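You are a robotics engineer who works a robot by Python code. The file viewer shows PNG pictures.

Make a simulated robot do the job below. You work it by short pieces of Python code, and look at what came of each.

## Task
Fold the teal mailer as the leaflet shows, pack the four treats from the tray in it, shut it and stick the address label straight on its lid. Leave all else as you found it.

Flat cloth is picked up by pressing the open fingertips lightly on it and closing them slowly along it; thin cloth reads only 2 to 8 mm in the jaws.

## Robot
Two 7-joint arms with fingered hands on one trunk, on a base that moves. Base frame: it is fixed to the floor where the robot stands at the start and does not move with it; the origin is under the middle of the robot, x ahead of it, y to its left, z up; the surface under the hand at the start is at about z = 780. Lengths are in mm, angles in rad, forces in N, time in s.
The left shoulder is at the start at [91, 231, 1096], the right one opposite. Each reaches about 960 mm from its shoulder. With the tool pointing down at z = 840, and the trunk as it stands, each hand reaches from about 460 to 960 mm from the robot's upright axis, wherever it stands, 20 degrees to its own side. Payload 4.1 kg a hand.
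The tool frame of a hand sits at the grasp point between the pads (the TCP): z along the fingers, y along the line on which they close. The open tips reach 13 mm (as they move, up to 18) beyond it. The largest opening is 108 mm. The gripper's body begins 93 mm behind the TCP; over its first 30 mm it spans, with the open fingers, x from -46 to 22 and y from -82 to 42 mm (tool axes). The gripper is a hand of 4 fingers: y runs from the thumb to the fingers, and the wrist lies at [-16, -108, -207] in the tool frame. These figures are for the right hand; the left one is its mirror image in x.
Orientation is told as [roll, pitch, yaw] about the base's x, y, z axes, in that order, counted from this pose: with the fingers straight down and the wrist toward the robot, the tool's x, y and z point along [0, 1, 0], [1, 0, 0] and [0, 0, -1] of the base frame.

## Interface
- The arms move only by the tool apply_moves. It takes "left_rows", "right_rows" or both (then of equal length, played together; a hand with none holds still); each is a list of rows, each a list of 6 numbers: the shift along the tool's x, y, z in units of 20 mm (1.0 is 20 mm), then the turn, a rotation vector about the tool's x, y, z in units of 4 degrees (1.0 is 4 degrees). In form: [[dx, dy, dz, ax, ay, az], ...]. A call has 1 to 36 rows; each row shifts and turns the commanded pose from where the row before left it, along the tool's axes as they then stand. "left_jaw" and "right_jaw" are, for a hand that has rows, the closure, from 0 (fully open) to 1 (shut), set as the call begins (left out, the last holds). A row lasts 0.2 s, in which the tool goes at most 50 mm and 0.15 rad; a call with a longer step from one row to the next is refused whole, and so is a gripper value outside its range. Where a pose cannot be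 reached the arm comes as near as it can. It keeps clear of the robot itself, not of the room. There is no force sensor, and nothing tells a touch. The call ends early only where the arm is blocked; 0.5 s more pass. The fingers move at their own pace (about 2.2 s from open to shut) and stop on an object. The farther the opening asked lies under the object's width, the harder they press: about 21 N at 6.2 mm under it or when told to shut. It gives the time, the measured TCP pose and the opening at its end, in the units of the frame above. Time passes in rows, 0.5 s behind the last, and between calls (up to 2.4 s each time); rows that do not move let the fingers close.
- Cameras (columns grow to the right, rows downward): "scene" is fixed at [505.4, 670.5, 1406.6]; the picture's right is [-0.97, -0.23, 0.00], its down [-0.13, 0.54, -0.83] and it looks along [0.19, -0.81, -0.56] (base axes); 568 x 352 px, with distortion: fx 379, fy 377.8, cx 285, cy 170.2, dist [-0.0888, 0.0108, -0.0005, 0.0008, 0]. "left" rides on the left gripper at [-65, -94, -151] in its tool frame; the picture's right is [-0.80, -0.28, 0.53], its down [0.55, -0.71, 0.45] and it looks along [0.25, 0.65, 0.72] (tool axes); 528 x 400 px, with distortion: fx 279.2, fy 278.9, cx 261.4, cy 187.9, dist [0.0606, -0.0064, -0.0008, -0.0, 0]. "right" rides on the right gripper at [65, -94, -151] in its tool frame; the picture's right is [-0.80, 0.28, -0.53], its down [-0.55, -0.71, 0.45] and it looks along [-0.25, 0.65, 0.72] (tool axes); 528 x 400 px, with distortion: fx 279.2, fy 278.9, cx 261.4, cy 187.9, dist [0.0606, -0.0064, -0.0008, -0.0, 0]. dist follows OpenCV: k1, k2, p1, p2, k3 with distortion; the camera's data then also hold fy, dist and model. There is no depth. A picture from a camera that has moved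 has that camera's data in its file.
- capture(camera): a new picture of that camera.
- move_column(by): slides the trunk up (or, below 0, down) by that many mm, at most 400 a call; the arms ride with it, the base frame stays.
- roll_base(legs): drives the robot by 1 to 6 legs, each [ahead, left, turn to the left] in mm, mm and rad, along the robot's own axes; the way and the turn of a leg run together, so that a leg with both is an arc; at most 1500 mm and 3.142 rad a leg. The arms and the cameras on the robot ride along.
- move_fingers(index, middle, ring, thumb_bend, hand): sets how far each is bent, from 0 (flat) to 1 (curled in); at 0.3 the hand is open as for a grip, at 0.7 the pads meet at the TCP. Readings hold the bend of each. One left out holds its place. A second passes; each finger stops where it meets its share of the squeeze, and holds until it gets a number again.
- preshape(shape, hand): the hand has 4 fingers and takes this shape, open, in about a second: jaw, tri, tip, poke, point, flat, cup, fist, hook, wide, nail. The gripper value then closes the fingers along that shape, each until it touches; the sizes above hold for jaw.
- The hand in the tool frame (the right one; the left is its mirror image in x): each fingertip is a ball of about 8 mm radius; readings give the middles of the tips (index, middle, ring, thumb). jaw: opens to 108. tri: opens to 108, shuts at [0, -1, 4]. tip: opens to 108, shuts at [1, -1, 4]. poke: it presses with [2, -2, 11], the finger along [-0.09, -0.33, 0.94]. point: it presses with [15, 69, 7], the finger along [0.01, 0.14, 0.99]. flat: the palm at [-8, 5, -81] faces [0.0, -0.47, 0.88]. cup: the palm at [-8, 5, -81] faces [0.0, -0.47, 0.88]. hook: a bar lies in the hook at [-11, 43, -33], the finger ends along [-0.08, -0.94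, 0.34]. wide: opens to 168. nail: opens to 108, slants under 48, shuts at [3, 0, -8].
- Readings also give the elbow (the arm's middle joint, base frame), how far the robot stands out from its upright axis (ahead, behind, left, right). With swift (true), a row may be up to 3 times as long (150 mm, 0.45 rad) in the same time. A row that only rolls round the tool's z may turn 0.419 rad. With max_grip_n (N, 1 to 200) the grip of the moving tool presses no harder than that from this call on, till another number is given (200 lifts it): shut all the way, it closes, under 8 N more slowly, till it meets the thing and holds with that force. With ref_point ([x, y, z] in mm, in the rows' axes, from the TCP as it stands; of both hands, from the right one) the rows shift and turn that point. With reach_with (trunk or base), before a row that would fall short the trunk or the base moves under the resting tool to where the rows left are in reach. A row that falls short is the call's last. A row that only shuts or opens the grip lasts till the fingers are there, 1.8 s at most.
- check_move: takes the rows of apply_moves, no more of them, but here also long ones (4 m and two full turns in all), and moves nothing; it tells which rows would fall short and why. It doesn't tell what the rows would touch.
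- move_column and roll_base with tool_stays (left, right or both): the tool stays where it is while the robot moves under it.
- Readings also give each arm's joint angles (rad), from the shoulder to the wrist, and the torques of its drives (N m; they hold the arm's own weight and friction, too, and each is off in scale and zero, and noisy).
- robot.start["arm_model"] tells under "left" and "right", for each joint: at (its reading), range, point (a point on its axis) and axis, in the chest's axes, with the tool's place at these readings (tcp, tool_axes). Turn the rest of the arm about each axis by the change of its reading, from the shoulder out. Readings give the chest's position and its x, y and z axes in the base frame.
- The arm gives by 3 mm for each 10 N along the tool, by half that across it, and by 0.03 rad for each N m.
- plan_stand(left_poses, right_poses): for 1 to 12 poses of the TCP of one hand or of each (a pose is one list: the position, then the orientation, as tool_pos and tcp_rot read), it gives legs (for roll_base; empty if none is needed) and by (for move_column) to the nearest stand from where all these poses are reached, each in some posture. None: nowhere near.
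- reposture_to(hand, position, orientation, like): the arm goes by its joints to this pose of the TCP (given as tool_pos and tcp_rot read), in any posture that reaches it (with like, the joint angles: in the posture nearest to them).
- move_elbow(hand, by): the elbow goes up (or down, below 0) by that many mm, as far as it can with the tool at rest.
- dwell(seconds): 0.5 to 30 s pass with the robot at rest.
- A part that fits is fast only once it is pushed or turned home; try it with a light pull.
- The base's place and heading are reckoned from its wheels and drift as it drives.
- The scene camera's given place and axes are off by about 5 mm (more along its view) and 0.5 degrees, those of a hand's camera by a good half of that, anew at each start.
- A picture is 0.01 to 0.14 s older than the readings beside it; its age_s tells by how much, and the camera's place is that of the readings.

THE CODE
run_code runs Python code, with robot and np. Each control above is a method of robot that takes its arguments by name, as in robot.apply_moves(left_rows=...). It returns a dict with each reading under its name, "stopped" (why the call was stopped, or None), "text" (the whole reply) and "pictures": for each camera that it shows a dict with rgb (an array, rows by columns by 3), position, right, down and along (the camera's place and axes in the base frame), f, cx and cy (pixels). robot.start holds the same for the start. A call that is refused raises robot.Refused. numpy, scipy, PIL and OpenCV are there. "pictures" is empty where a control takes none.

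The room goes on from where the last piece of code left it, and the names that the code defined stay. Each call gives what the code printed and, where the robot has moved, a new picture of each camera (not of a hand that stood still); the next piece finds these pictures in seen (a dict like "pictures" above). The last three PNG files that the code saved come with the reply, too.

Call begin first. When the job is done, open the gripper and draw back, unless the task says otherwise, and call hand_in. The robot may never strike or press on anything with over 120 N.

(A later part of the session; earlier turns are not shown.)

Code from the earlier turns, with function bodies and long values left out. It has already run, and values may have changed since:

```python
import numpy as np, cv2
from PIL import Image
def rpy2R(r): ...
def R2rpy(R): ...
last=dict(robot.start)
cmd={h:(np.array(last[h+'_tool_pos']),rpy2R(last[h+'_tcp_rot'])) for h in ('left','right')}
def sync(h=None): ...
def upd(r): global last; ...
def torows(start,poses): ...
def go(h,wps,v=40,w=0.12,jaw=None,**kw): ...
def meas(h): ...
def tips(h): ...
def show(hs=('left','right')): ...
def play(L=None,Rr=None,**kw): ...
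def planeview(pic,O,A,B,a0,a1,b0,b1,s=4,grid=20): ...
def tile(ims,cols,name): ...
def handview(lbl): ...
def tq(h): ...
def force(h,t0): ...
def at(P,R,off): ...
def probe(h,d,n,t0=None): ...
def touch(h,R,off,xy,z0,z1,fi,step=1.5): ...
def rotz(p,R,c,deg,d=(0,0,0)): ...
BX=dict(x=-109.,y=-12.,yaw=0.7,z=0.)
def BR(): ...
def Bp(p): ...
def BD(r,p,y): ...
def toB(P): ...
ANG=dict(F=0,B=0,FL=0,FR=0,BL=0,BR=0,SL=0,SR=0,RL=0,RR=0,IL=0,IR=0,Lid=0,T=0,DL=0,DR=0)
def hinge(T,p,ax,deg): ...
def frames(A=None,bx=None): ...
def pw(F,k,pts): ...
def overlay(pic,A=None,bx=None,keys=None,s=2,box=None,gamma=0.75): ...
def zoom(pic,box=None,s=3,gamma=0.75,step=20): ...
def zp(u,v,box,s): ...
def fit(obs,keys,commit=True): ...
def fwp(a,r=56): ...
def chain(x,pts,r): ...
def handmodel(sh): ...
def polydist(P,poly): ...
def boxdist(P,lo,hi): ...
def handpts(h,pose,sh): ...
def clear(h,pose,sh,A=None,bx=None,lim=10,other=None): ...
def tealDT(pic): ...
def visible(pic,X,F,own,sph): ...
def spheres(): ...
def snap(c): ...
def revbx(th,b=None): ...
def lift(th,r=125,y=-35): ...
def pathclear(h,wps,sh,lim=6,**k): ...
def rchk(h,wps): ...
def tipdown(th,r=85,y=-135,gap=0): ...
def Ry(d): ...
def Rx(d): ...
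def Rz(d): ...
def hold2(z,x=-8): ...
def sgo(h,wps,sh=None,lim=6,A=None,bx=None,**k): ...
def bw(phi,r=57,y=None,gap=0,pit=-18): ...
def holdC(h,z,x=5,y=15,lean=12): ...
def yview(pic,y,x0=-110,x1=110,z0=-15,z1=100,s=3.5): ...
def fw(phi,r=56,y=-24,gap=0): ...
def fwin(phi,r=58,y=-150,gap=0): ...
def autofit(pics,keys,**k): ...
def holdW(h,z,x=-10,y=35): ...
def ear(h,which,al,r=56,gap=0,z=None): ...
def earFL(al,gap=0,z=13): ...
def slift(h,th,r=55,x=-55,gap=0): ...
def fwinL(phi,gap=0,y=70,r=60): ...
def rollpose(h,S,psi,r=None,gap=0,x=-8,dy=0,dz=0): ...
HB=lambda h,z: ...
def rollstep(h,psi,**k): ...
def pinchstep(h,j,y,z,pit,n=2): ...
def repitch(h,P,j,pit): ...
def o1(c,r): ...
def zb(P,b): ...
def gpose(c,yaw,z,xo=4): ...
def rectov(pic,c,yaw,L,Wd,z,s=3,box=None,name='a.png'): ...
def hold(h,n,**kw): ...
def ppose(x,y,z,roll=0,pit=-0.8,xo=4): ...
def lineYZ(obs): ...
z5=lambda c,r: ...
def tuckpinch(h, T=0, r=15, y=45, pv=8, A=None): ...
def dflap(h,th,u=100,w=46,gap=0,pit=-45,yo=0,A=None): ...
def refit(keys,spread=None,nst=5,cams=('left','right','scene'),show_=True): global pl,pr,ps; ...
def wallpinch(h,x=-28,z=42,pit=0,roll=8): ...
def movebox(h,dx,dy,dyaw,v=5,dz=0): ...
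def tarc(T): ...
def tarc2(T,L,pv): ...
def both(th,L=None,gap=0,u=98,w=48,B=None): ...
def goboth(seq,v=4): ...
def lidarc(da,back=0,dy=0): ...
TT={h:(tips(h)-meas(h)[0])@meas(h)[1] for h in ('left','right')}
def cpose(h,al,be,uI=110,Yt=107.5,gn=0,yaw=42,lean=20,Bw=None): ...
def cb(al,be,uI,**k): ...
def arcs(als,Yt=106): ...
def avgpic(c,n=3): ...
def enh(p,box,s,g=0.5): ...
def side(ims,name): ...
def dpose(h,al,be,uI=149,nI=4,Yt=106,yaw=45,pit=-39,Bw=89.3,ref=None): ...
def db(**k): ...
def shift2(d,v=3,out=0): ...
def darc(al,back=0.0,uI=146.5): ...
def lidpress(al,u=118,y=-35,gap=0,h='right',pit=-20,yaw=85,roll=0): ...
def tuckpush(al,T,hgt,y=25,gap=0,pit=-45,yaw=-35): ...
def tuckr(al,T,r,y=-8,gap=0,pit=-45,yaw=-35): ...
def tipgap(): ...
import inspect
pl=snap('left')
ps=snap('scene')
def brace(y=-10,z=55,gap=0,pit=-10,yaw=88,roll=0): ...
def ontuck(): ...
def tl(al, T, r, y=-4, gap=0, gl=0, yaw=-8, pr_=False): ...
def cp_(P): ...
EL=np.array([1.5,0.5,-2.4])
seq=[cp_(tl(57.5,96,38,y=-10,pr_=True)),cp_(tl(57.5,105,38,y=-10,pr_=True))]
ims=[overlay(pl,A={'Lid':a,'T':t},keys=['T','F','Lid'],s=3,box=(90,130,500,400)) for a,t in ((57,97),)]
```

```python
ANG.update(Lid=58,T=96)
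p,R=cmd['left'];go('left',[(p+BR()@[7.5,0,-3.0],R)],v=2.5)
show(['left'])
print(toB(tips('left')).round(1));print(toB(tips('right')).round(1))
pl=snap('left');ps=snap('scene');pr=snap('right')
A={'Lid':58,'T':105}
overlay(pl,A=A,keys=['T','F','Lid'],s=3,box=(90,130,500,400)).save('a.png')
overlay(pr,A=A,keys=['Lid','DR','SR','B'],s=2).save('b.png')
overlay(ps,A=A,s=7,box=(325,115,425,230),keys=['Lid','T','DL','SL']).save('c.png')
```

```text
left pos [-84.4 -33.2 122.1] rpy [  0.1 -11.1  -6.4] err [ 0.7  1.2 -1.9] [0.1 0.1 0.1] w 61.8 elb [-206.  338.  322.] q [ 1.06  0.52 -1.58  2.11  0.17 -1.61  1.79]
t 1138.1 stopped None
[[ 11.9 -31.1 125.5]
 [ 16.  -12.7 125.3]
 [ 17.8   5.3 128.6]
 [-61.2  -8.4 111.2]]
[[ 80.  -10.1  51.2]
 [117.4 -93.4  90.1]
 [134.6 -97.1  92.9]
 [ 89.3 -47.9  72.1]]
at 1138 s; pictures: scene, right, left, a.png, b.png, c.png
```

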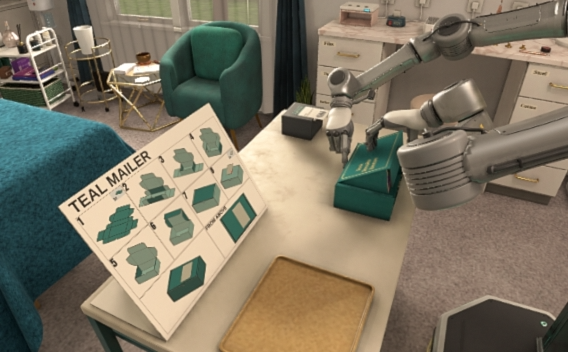

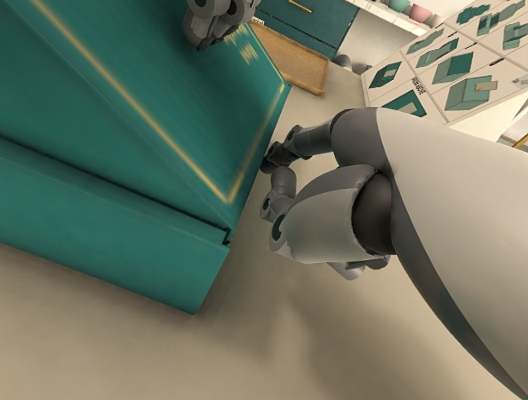

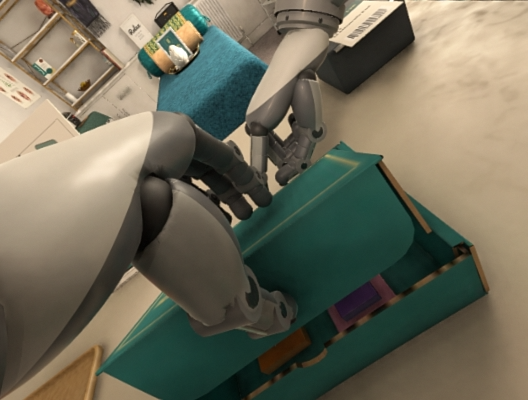

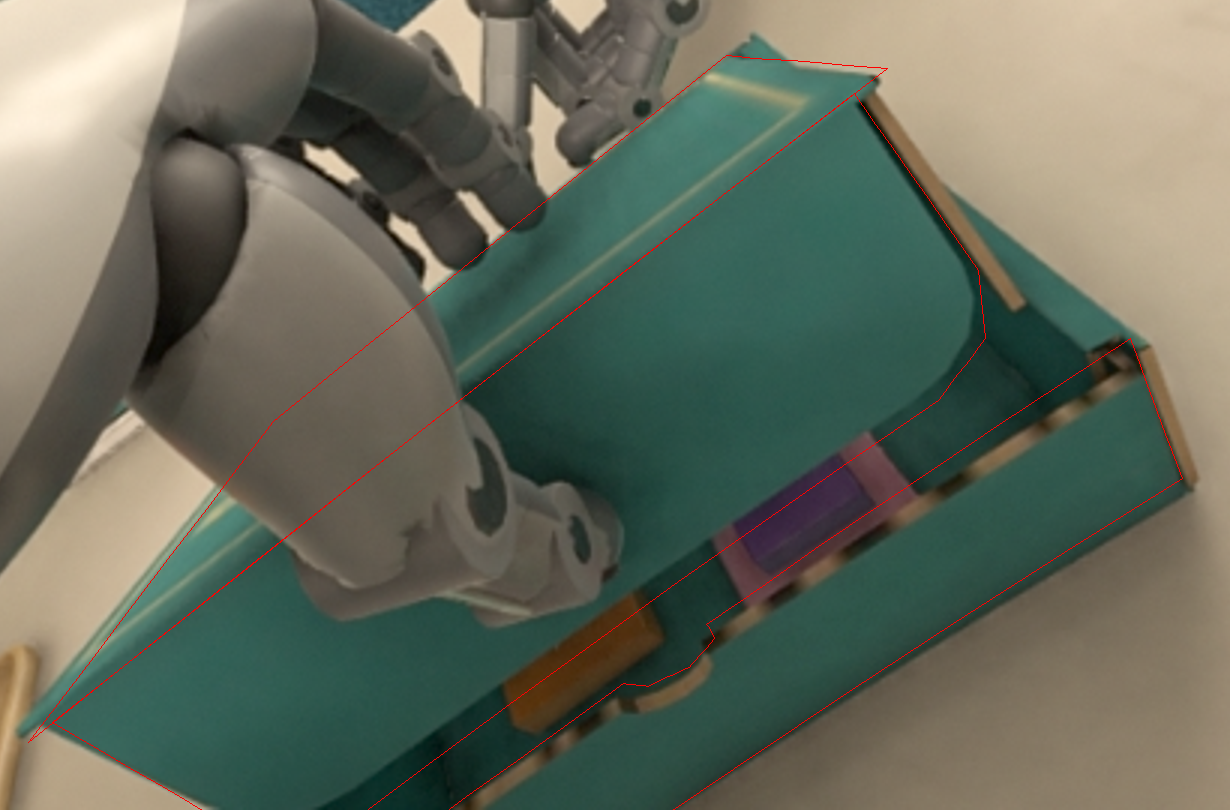

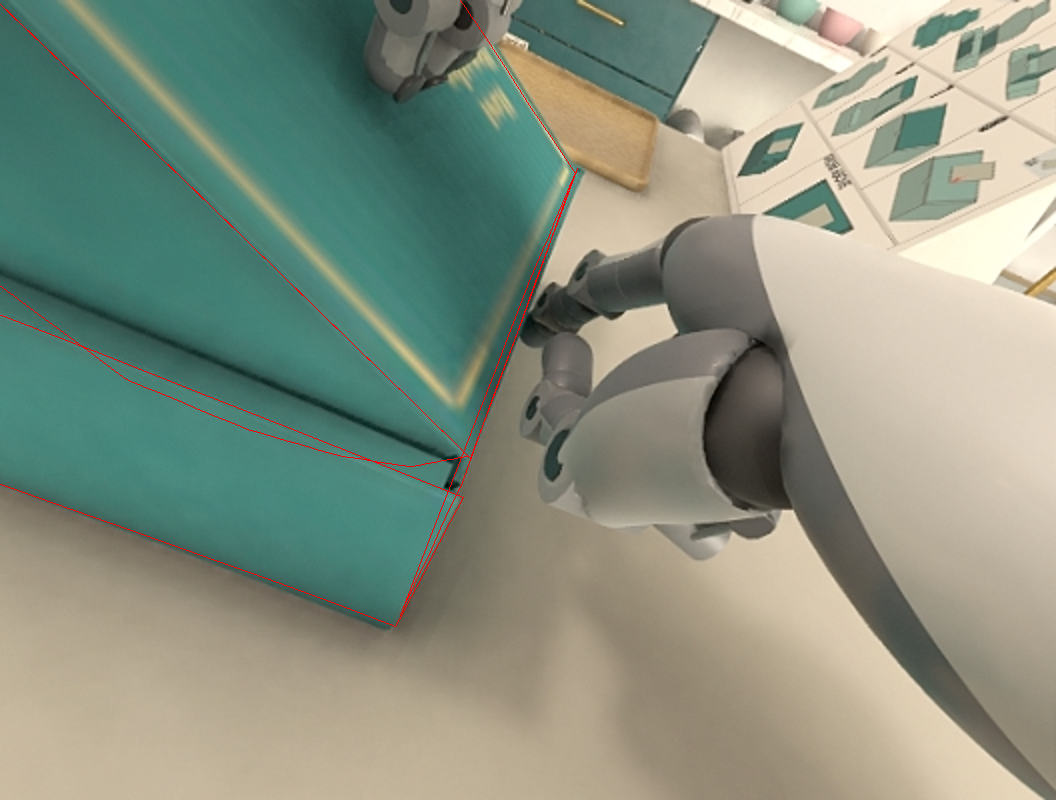

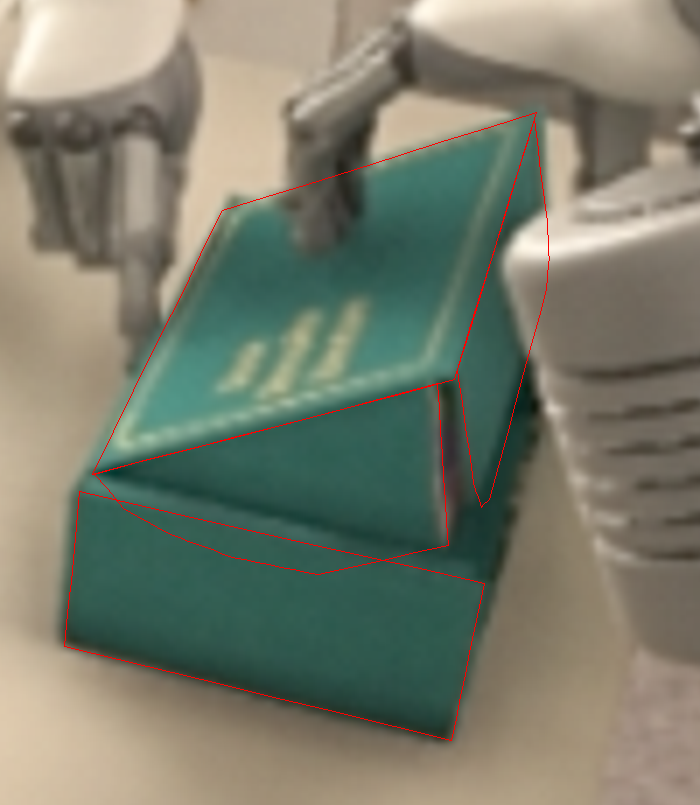

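```python
TT['left']=np.array(last['left_fingertips']);print(TT['left'])
ANG.update(Lid=58,T=109)
EL=np.array([0.7,1.2,-1.9])
seq=[cp_(tl(59.2,108.5,35,y=-8,pr_=True,gl=1)),cp_(tl(64,108,34,y=-8,pr_=True)),cp_(tl(69,107,33,y=-8,pr_=True))]
for s,a in zip(seq,(59,64,69)): print(clear('left',s,0.42,A={'Lid':a-1.2,'T':108},lim=6,other=(cmd['right'],'point')))
go('left',seq,v=2.5,w=0.03)
show(['left'])
print(toB(tips('left')).round(1));print(toB(tips('right')).round(1))
pl=snap('left');ps=snap('scene');pr=snap('right')
A={'Lid':67.8,'T':107}
overlay(pl,A=A,keys=['T','F','Lid'],s=3,box=(90,100,528,400)).save('a.png')
overlay(ps,A=A,s=7,box=(325,115,425,230),keys=['Lid','T','DL','SL']).save('c.png')
```

```text
[[ -8.7  37.8   3.9]
 [ 10.1  39.3   4.4]
 [ 28.2  39.2   1.1]
 [  3.6 -39.1   3.5]]
pit -8.1 u [78. 74. 74.] thumbB [-65.3  -8.  112. ]
pit -10.9 u [77. 73. 73.] thumbB [-68.2  -8.  101.6]
pit -14.8 u [77. 73. 73.] thumbB [-70.6  -8.   90.7]
thumb/T:0 index/Lid:2 middle/Lid:4
thumb/T:0 index/Lid:2 middle/Lid:3
thumb/T:1 index/Lid:2 middle/Lid:3
left pos [-92.8 -34.  103.8] rpy [  0.2 -15.1  -6.2] err [ 2.5  0.2 -2.2] [ 0.1 -0.3  0.2] w 61.9 elb [-217.  336.  307.] q [ 1.02  0.5  -1.64  2.09  0.03 -1.62  1.83]
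t 1140.6 stopped None
[[  3.7 -31.  109.7]
 [  7.3 -13.1 109.8]
 [  8.8   5.  113. ]
 [-68.8  -9.1  90.3]]
[[ 79.3 -10.   51.7]
 [117.6 -93.1  90.3]
 [134.7 -96.8  93.1]
 [ 89.6 -47.6  72.3]]
at 1141 s; pictures: scene, left, a.png, c.png
```

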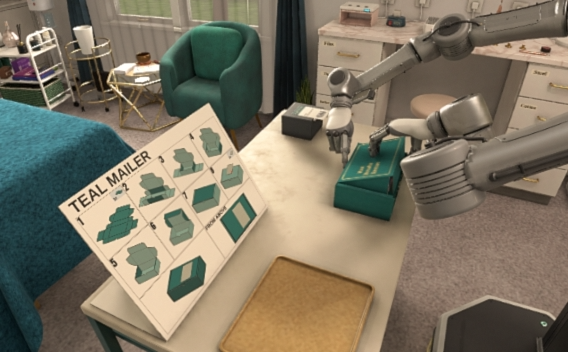

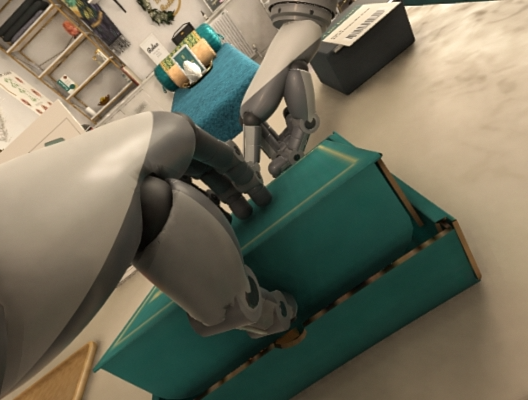

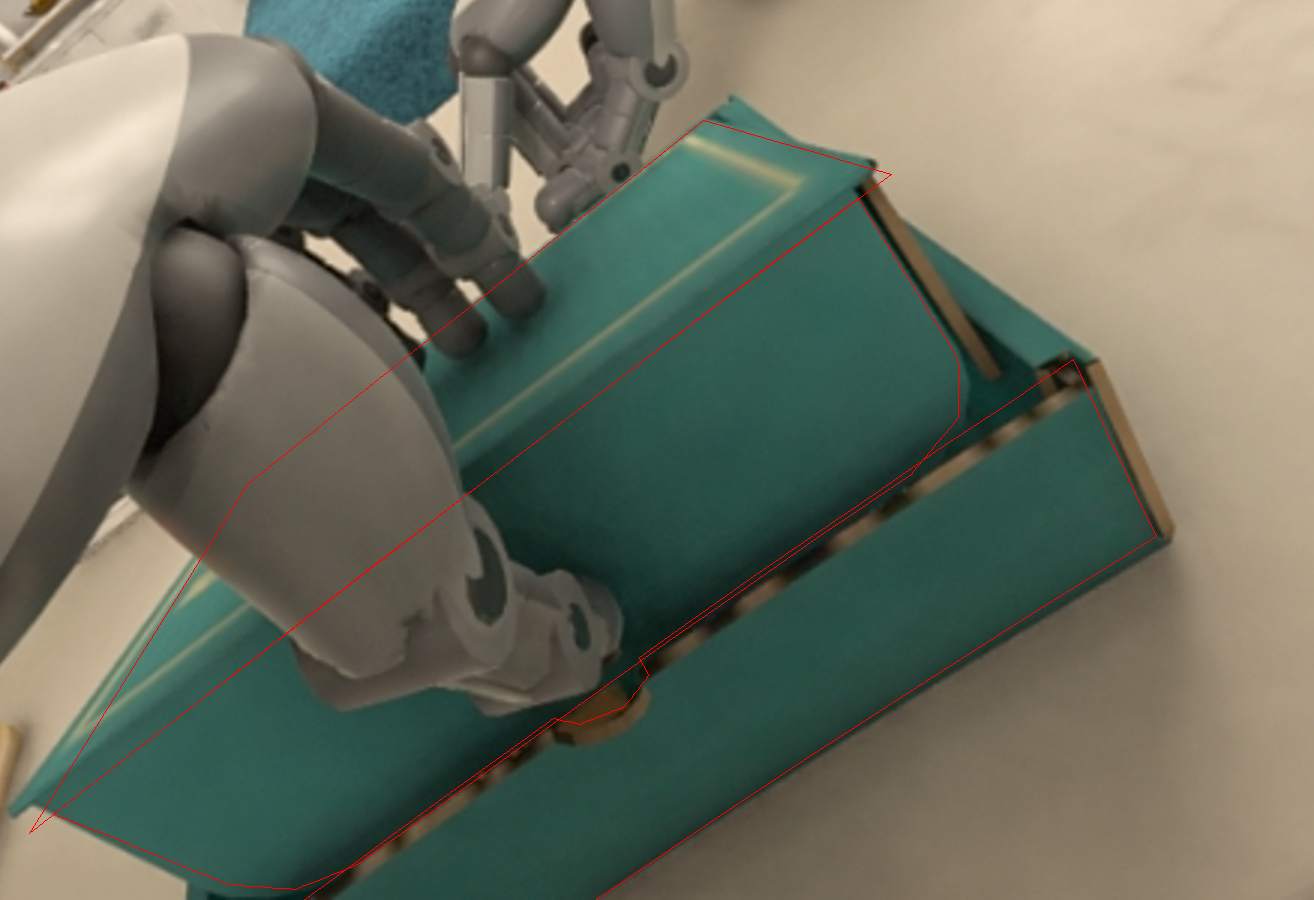

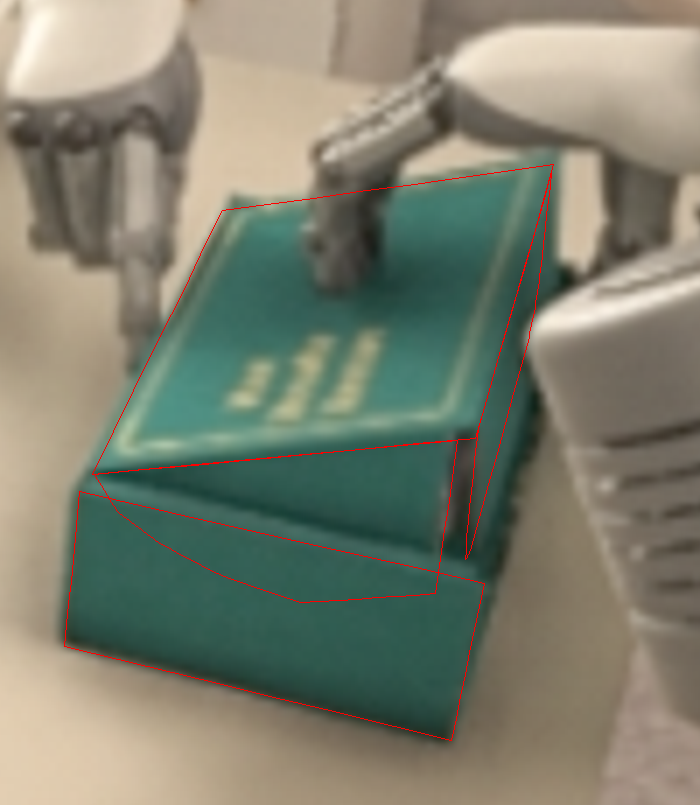

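```python
p,R=cmd['left'];go('left',[(p+BR()@[-4,0,-2.5],R)],v=2.5)
r=upd(robot.move_fingers(thumb_bend=0.3,hand='left'))
show(['left']);print(last['left_fingertips'])
print(toB(tips('left')).round(1))
pl=snap('left');ps=snap('scene')
A={'Lid':69,'T':102}
overlay(pl,A=A,keys=['T','F','Lid'],s=3,box=(90,100,528,400)).save('a.png')
overlay(ps,A=A,s=7,box=(325,115,425,230),keys=['Lid','T','DL','SL']).save('c.png')
```

```text
left pos [-97.5 -34.3 101. ] rpy [  0.2 -15.2  -6.4] err [ 1.8 -0.  -2.5] [ 0.2 -0.5  0.1] w 88.8 elb [-219.  335.  302.] q [ 1.01  0.5  -1.65  2.09  0.02 -1.63  1.84]
t 1142.7 stopped None
[[-9.0, 39.8, 3.8], [9.4, 41.3, 3.9], [28.2, 39.2, 1.1], [8.1, -63.6, 1.1]]
[[  0.3 -32.3 107.8]
 [  4.2 -14.3 108.1]
 [  4.1   4.7 110.4]
 [-96.9  -1.5  83.3]]
at 1143 s; pictures: scene, left, a.png, c.png
```

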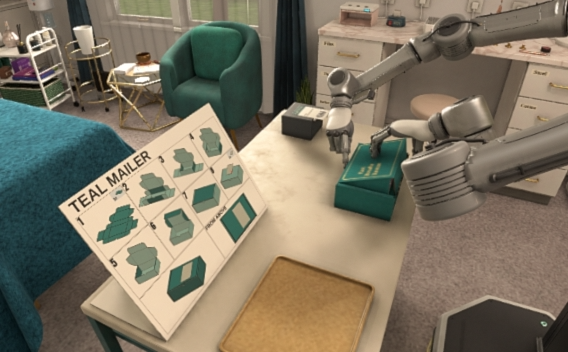

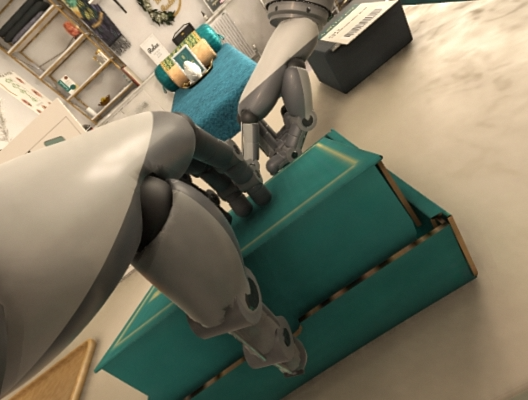

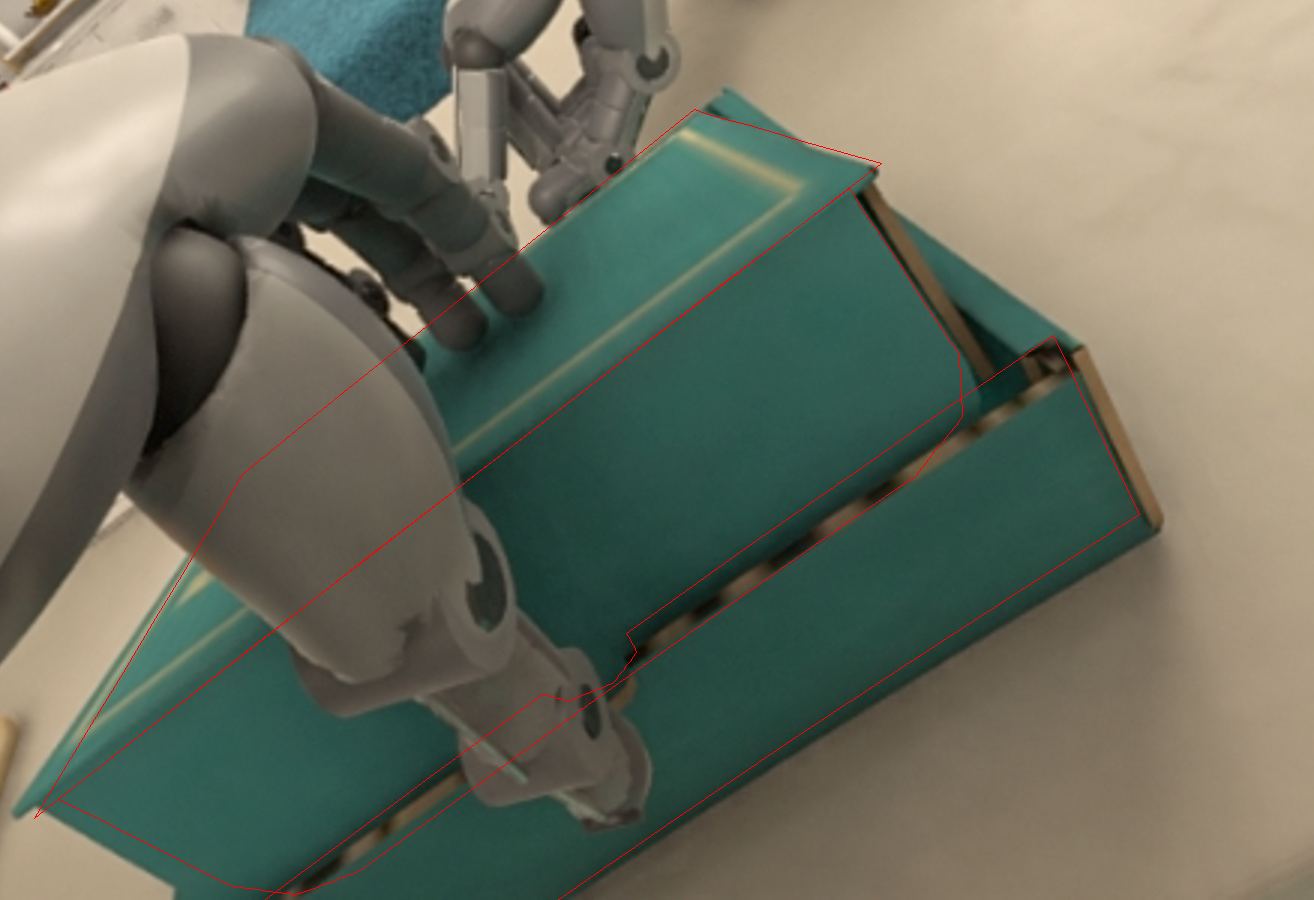

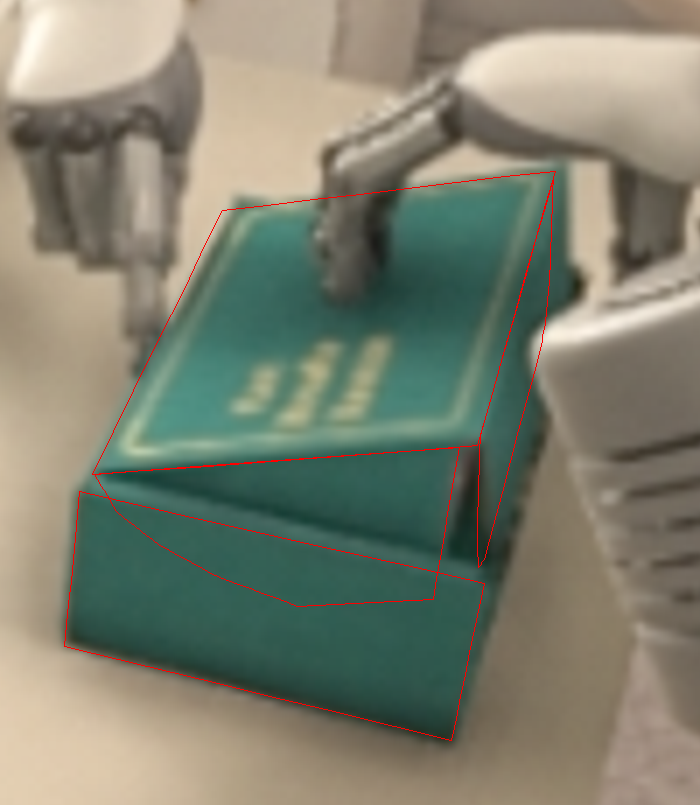

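```python
BX.update(x=-63.5)
p0,R0=cmd['left'];t0=tq('left')
go('left',[(p0+BR()@[-3,0,-12],R0),(p0+BR()@[-4.5,0,-21],R0)],v=3)
show(['left']);print(last['left_fingertips'],force('left',t0).round(1))
print(toB(tips('left')).round(1))
pl=snap('left');ps=snap('scene');pr=snap('right')
A={'Lid':84,'T':94}
overlay(pl,A=A,keys=['T','F','Lid'],s=3,box=(90,100,528,400)).save('a.png')
overlay(ps,A=A,s=7,box=(325,115,425,230),keys=['Lid','SL']).save('c.png')
```

```text
left pos [-102.1  -34.5   80.8] rpy [  0.2 -15.5  -6.4] err [ 1.7 -0.1 -1.7] [ -0.6 -15.5  -6.3] w 88.8 elb [-220.  331.  292.] q [ 0.99  0.49 -1.68  2.05 -0.02 -1.61  1.86]
t 1144.8 stopped None
[[-8.5, 40.0, 4.2], [8.6, 41.0, 4.5], [28.2, 39.2, 1.1], [8.1, -63.6, 1.1]] [ 2.  -0.9  2.9]
[[ -5.7 -35.8  97. ]
 [ -0.5 -19.5  97.8]
 [  1.    0.2 100.5]
 [-89.6   4.   48.2]]
at 1145 s; pictures: scene, left, a.png, c.png
```

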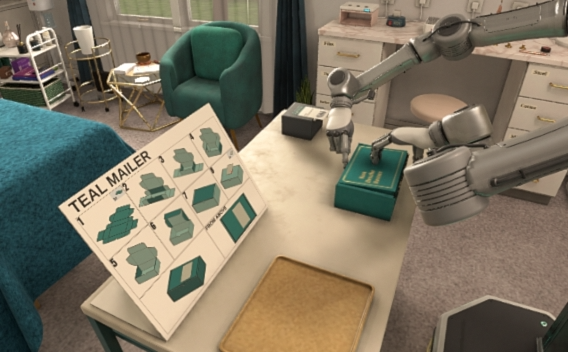

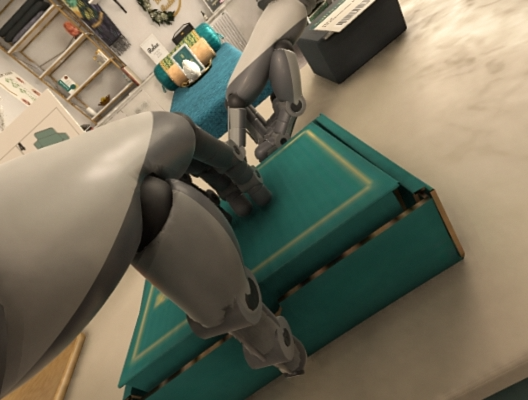

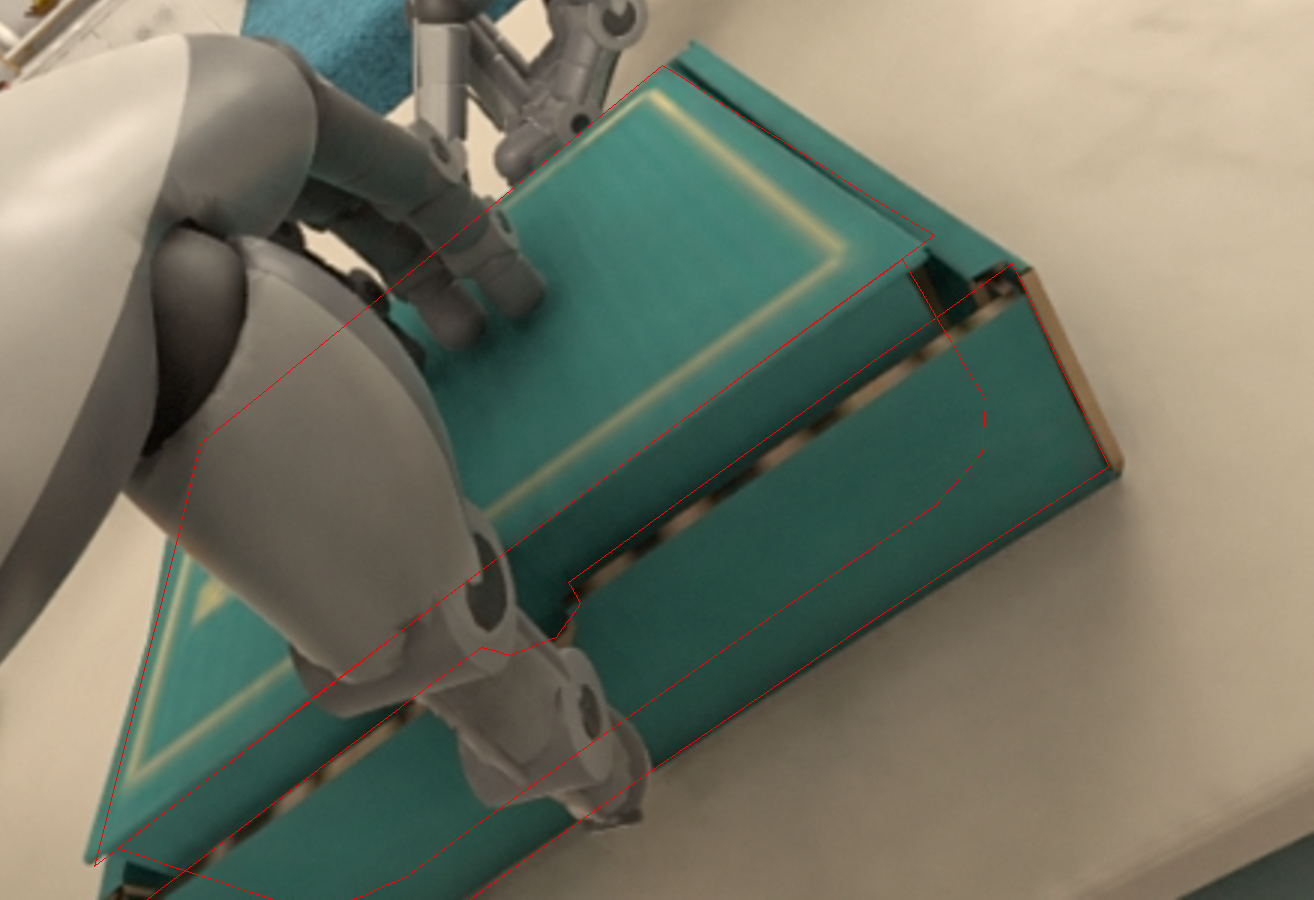

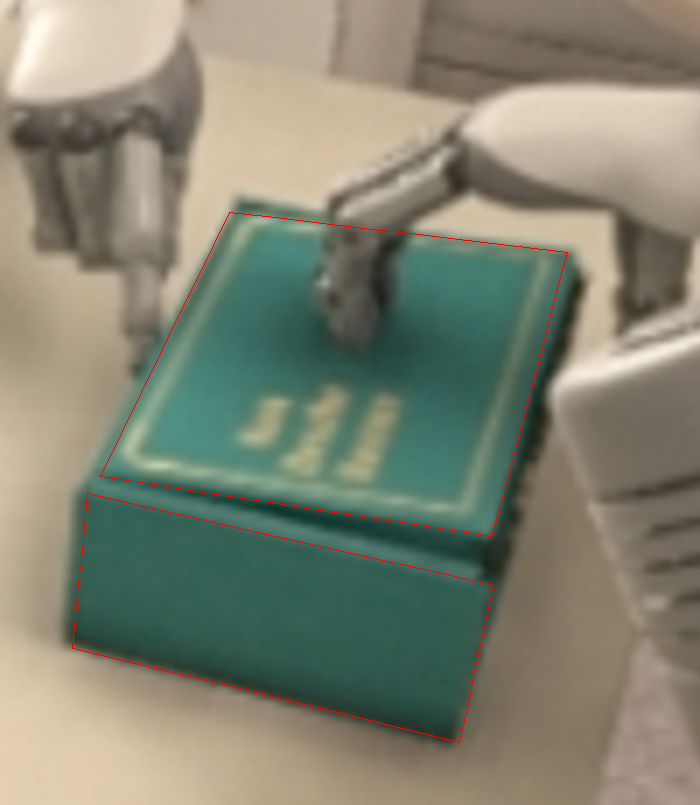

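```python
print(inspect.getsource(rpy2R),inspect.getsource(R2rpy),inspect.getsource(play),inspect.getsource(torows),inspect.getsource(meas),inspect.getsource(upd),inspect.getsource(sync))
R0=np.array([[0,1,0],[1,0,0],[0,0,-1.]])
show()
print(toB(tips('left')).round(1))
```

```text
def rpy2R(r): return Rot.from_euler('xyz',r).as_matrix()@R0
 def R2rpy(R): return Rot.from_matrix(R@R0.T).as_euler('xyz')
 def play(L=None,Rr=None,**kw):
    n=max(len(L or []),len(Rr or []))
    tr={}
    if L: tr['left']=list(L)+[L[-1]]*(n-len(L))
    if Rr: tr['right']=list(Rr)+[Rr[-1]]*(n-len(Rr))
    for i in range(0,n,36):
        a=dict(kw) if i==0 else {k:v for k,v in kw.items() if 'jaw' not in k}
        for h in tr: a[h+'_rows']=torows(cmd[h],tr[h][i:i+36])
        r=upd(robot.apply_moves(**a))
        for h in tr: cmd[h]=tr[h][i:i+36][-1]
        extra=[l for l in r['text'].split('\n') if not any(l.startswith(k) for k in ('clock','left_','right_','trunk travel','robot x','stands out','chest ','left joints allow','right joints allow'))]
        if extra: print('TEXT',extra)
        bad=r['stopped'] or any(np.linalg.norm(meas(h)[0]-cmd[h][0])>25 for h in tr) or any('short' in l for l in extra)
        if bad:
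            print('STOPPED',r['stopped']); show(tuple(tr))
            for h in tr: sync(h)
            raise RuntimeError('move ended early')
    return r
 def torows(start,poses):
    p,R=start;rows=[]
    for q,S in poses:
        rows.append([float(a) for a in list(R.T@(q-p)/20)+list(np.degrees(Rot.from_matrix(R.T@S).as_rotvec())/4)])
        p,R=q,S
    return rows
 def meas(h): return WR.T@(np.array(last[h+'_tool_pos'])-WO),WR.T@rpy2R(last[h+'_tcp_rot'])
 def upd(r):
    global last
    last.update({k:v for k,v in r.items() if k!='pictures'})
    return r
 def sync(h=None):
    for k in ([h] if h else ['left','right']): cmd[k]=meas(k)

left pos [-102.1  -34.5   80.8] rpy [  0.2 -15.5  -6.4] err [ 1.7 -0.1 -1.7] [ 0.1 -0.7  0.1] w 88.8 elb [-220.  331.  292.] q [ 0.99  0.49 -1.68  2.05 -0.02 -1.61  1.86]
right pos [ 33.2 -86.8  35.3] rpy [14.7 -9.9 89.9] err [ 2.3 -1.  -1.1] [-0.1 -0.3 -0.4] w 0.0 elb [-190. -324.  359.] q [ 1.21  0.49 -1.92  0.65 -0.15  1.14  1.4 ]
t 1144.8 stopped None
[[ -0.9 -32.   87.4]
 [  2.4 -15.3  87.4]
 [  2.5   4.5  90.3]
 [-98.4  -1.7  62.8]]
at 1145 s; pictures: none, as the robot has not moved
```

```python
t0=tq('left')
probe('left',BR()@[0,0,-2.2],3,t0)
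print(toB(tips('left')).round(1))
pl=snap('left');ps=snap('scene');pr=snap('right')
A={'Lid':89,'T':90}
overlay(pl,A=A,keys=['F','Lid'],s=3,box=(90,100,528,400)).save('a.png')
zoom(pr,(0,0,300,330),3).save('b.png')
overlay(ps,A=A,s=7,box=(325,115,425,230),keys=['Lid','SL']).save('c.png')
```

```text
[-103.8  -34.4   80.3] err [ 2.6  0.5 -1. ] idx [-62.7 -46.7  85.8] th [-160.9  -19.    61.4] F [-0.4  0.6 -0.3]
[-103.8  -34.4   78.1] err [ 2.5  0.6 -1.8] idx [-62.8 -46.6  82.8] th [-161.   -19.    58.4] F [-1.5  2.4  1.1]
[-103.8  -34.4   75.9] err [ 1.5  1.8 -1.1] idx [-63.8 -45.4  81.4] th [-162.   -17.7   56.7] F [-2.9  4.1  3. ]
[[ -1.2 -30.1  81.4]
 [  2.2 -13.3  81.5]
 [  2.3   6.5  84.3]
 [-98.6   0.3  56.7]]
at 1146 s; pictures: scene, left, a.png, b.png, c.png
```

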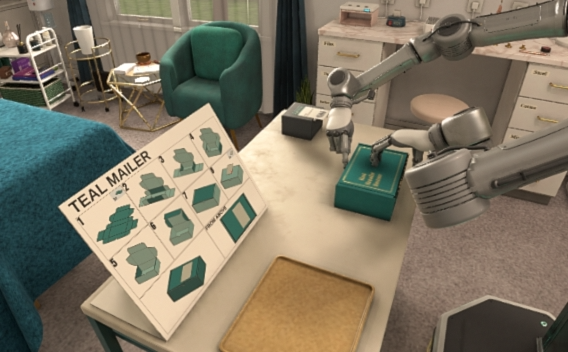

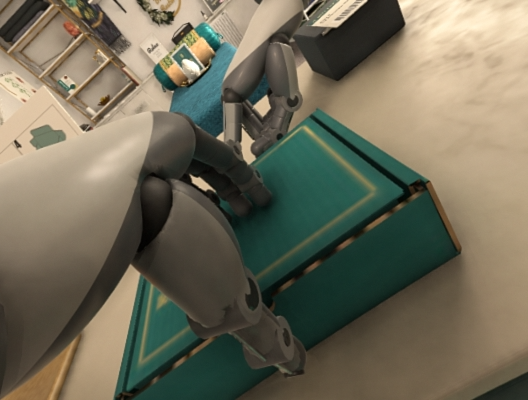

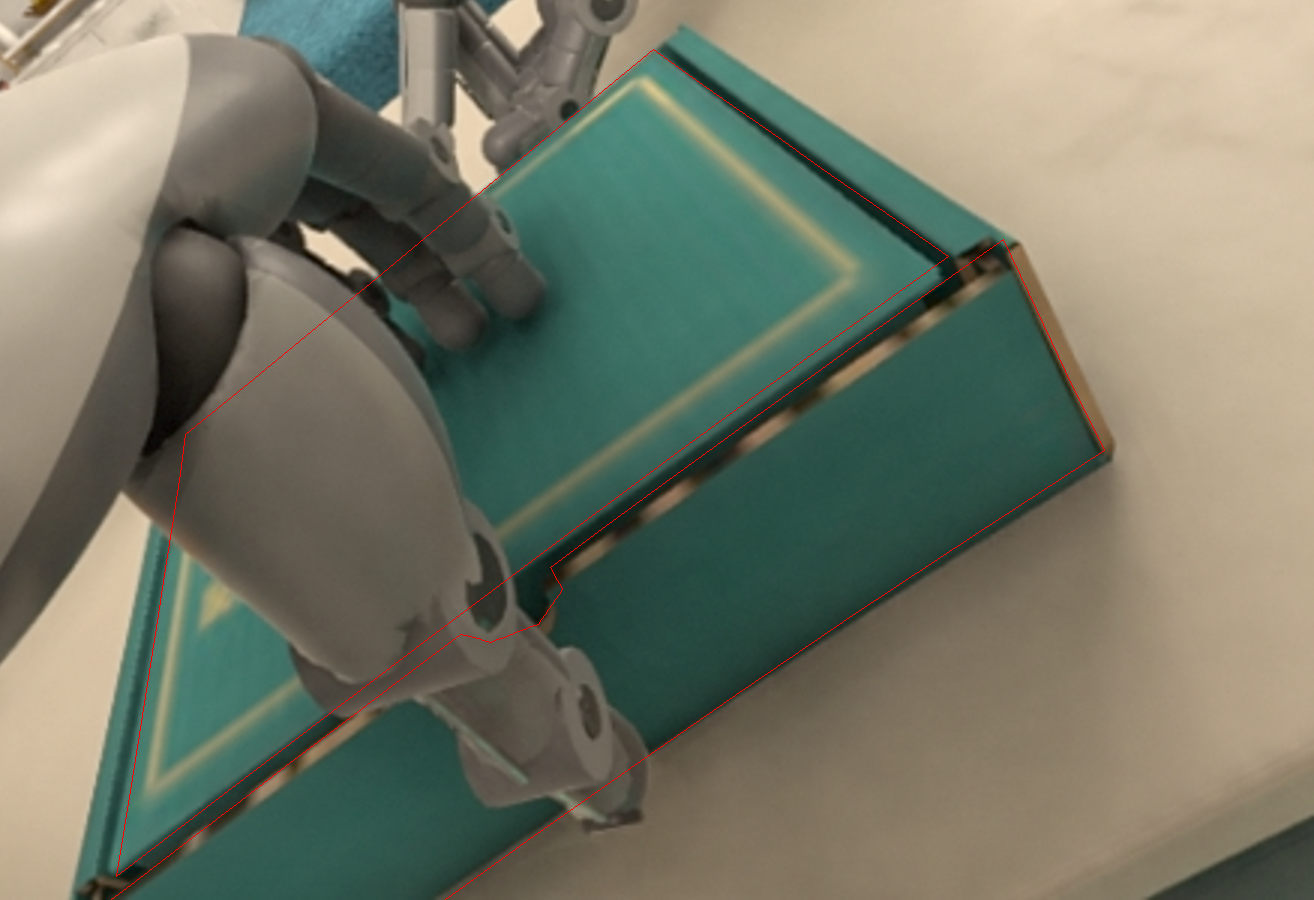

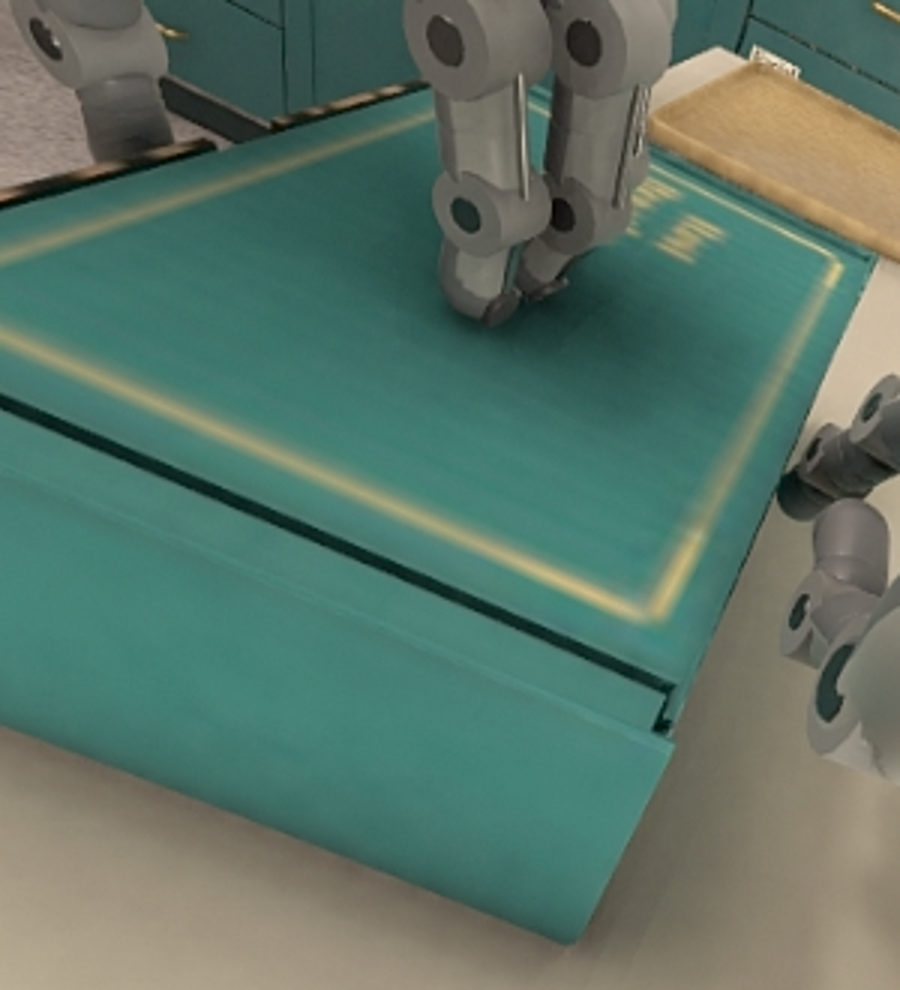

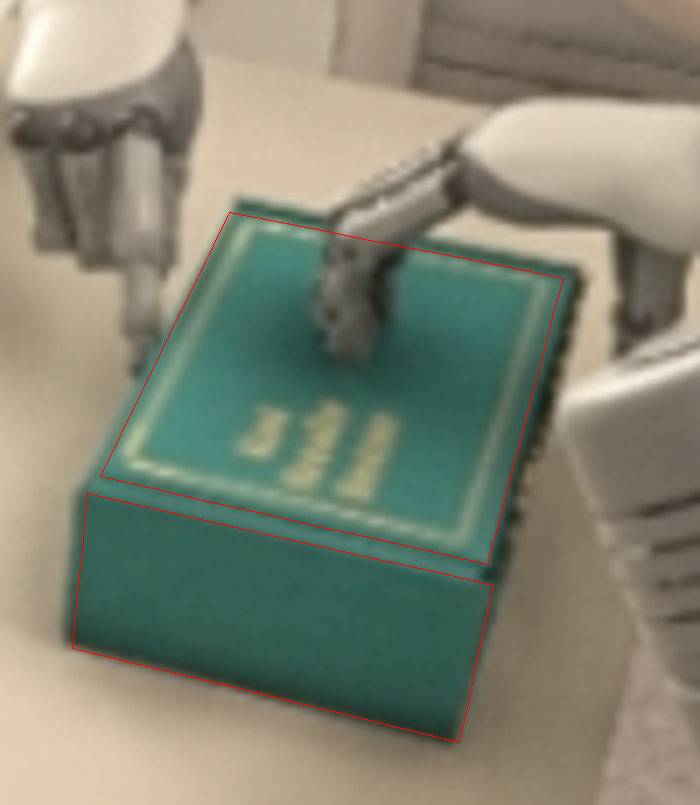

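```python
probe('left',BR()@[0,0,-1.5],1,t0)
pr0=snap('right')
p,R=cmd['left'];go('left',[(p+[-3,0,10],R)],v=2.5);go('left',[(p+[-20,0,70],R)],v=15)
upd(robot.dwell(seconds=2))
pl=snap('left');ps=snap('scene');pr=snap('right')
zoom(pl,(90,100,528,400),3).save('a.png')
im=Image.new('RGB',(1500,825));im.paste(zoom(pr0,(0,0,300,330),2.5),(0,0));im.paste(zoom(pr,(0,0,300,330),2.5),(750,0));im.save('b.png')
overlay(ps,A=A,s=7,box=(325,115,425,230),keys=['Lid','SL']).save('c.png')
```

```text
[-103.8  -34.4   74.4] err [ 2.  -0.6 -1.2] idx [-63.3 -47.8  79.8] th [-161.5  -20.2   55.3] F [0.6 1.6 0.6]
at 1152 s; pictures: scene, left, a.png, b.png, c.png
```

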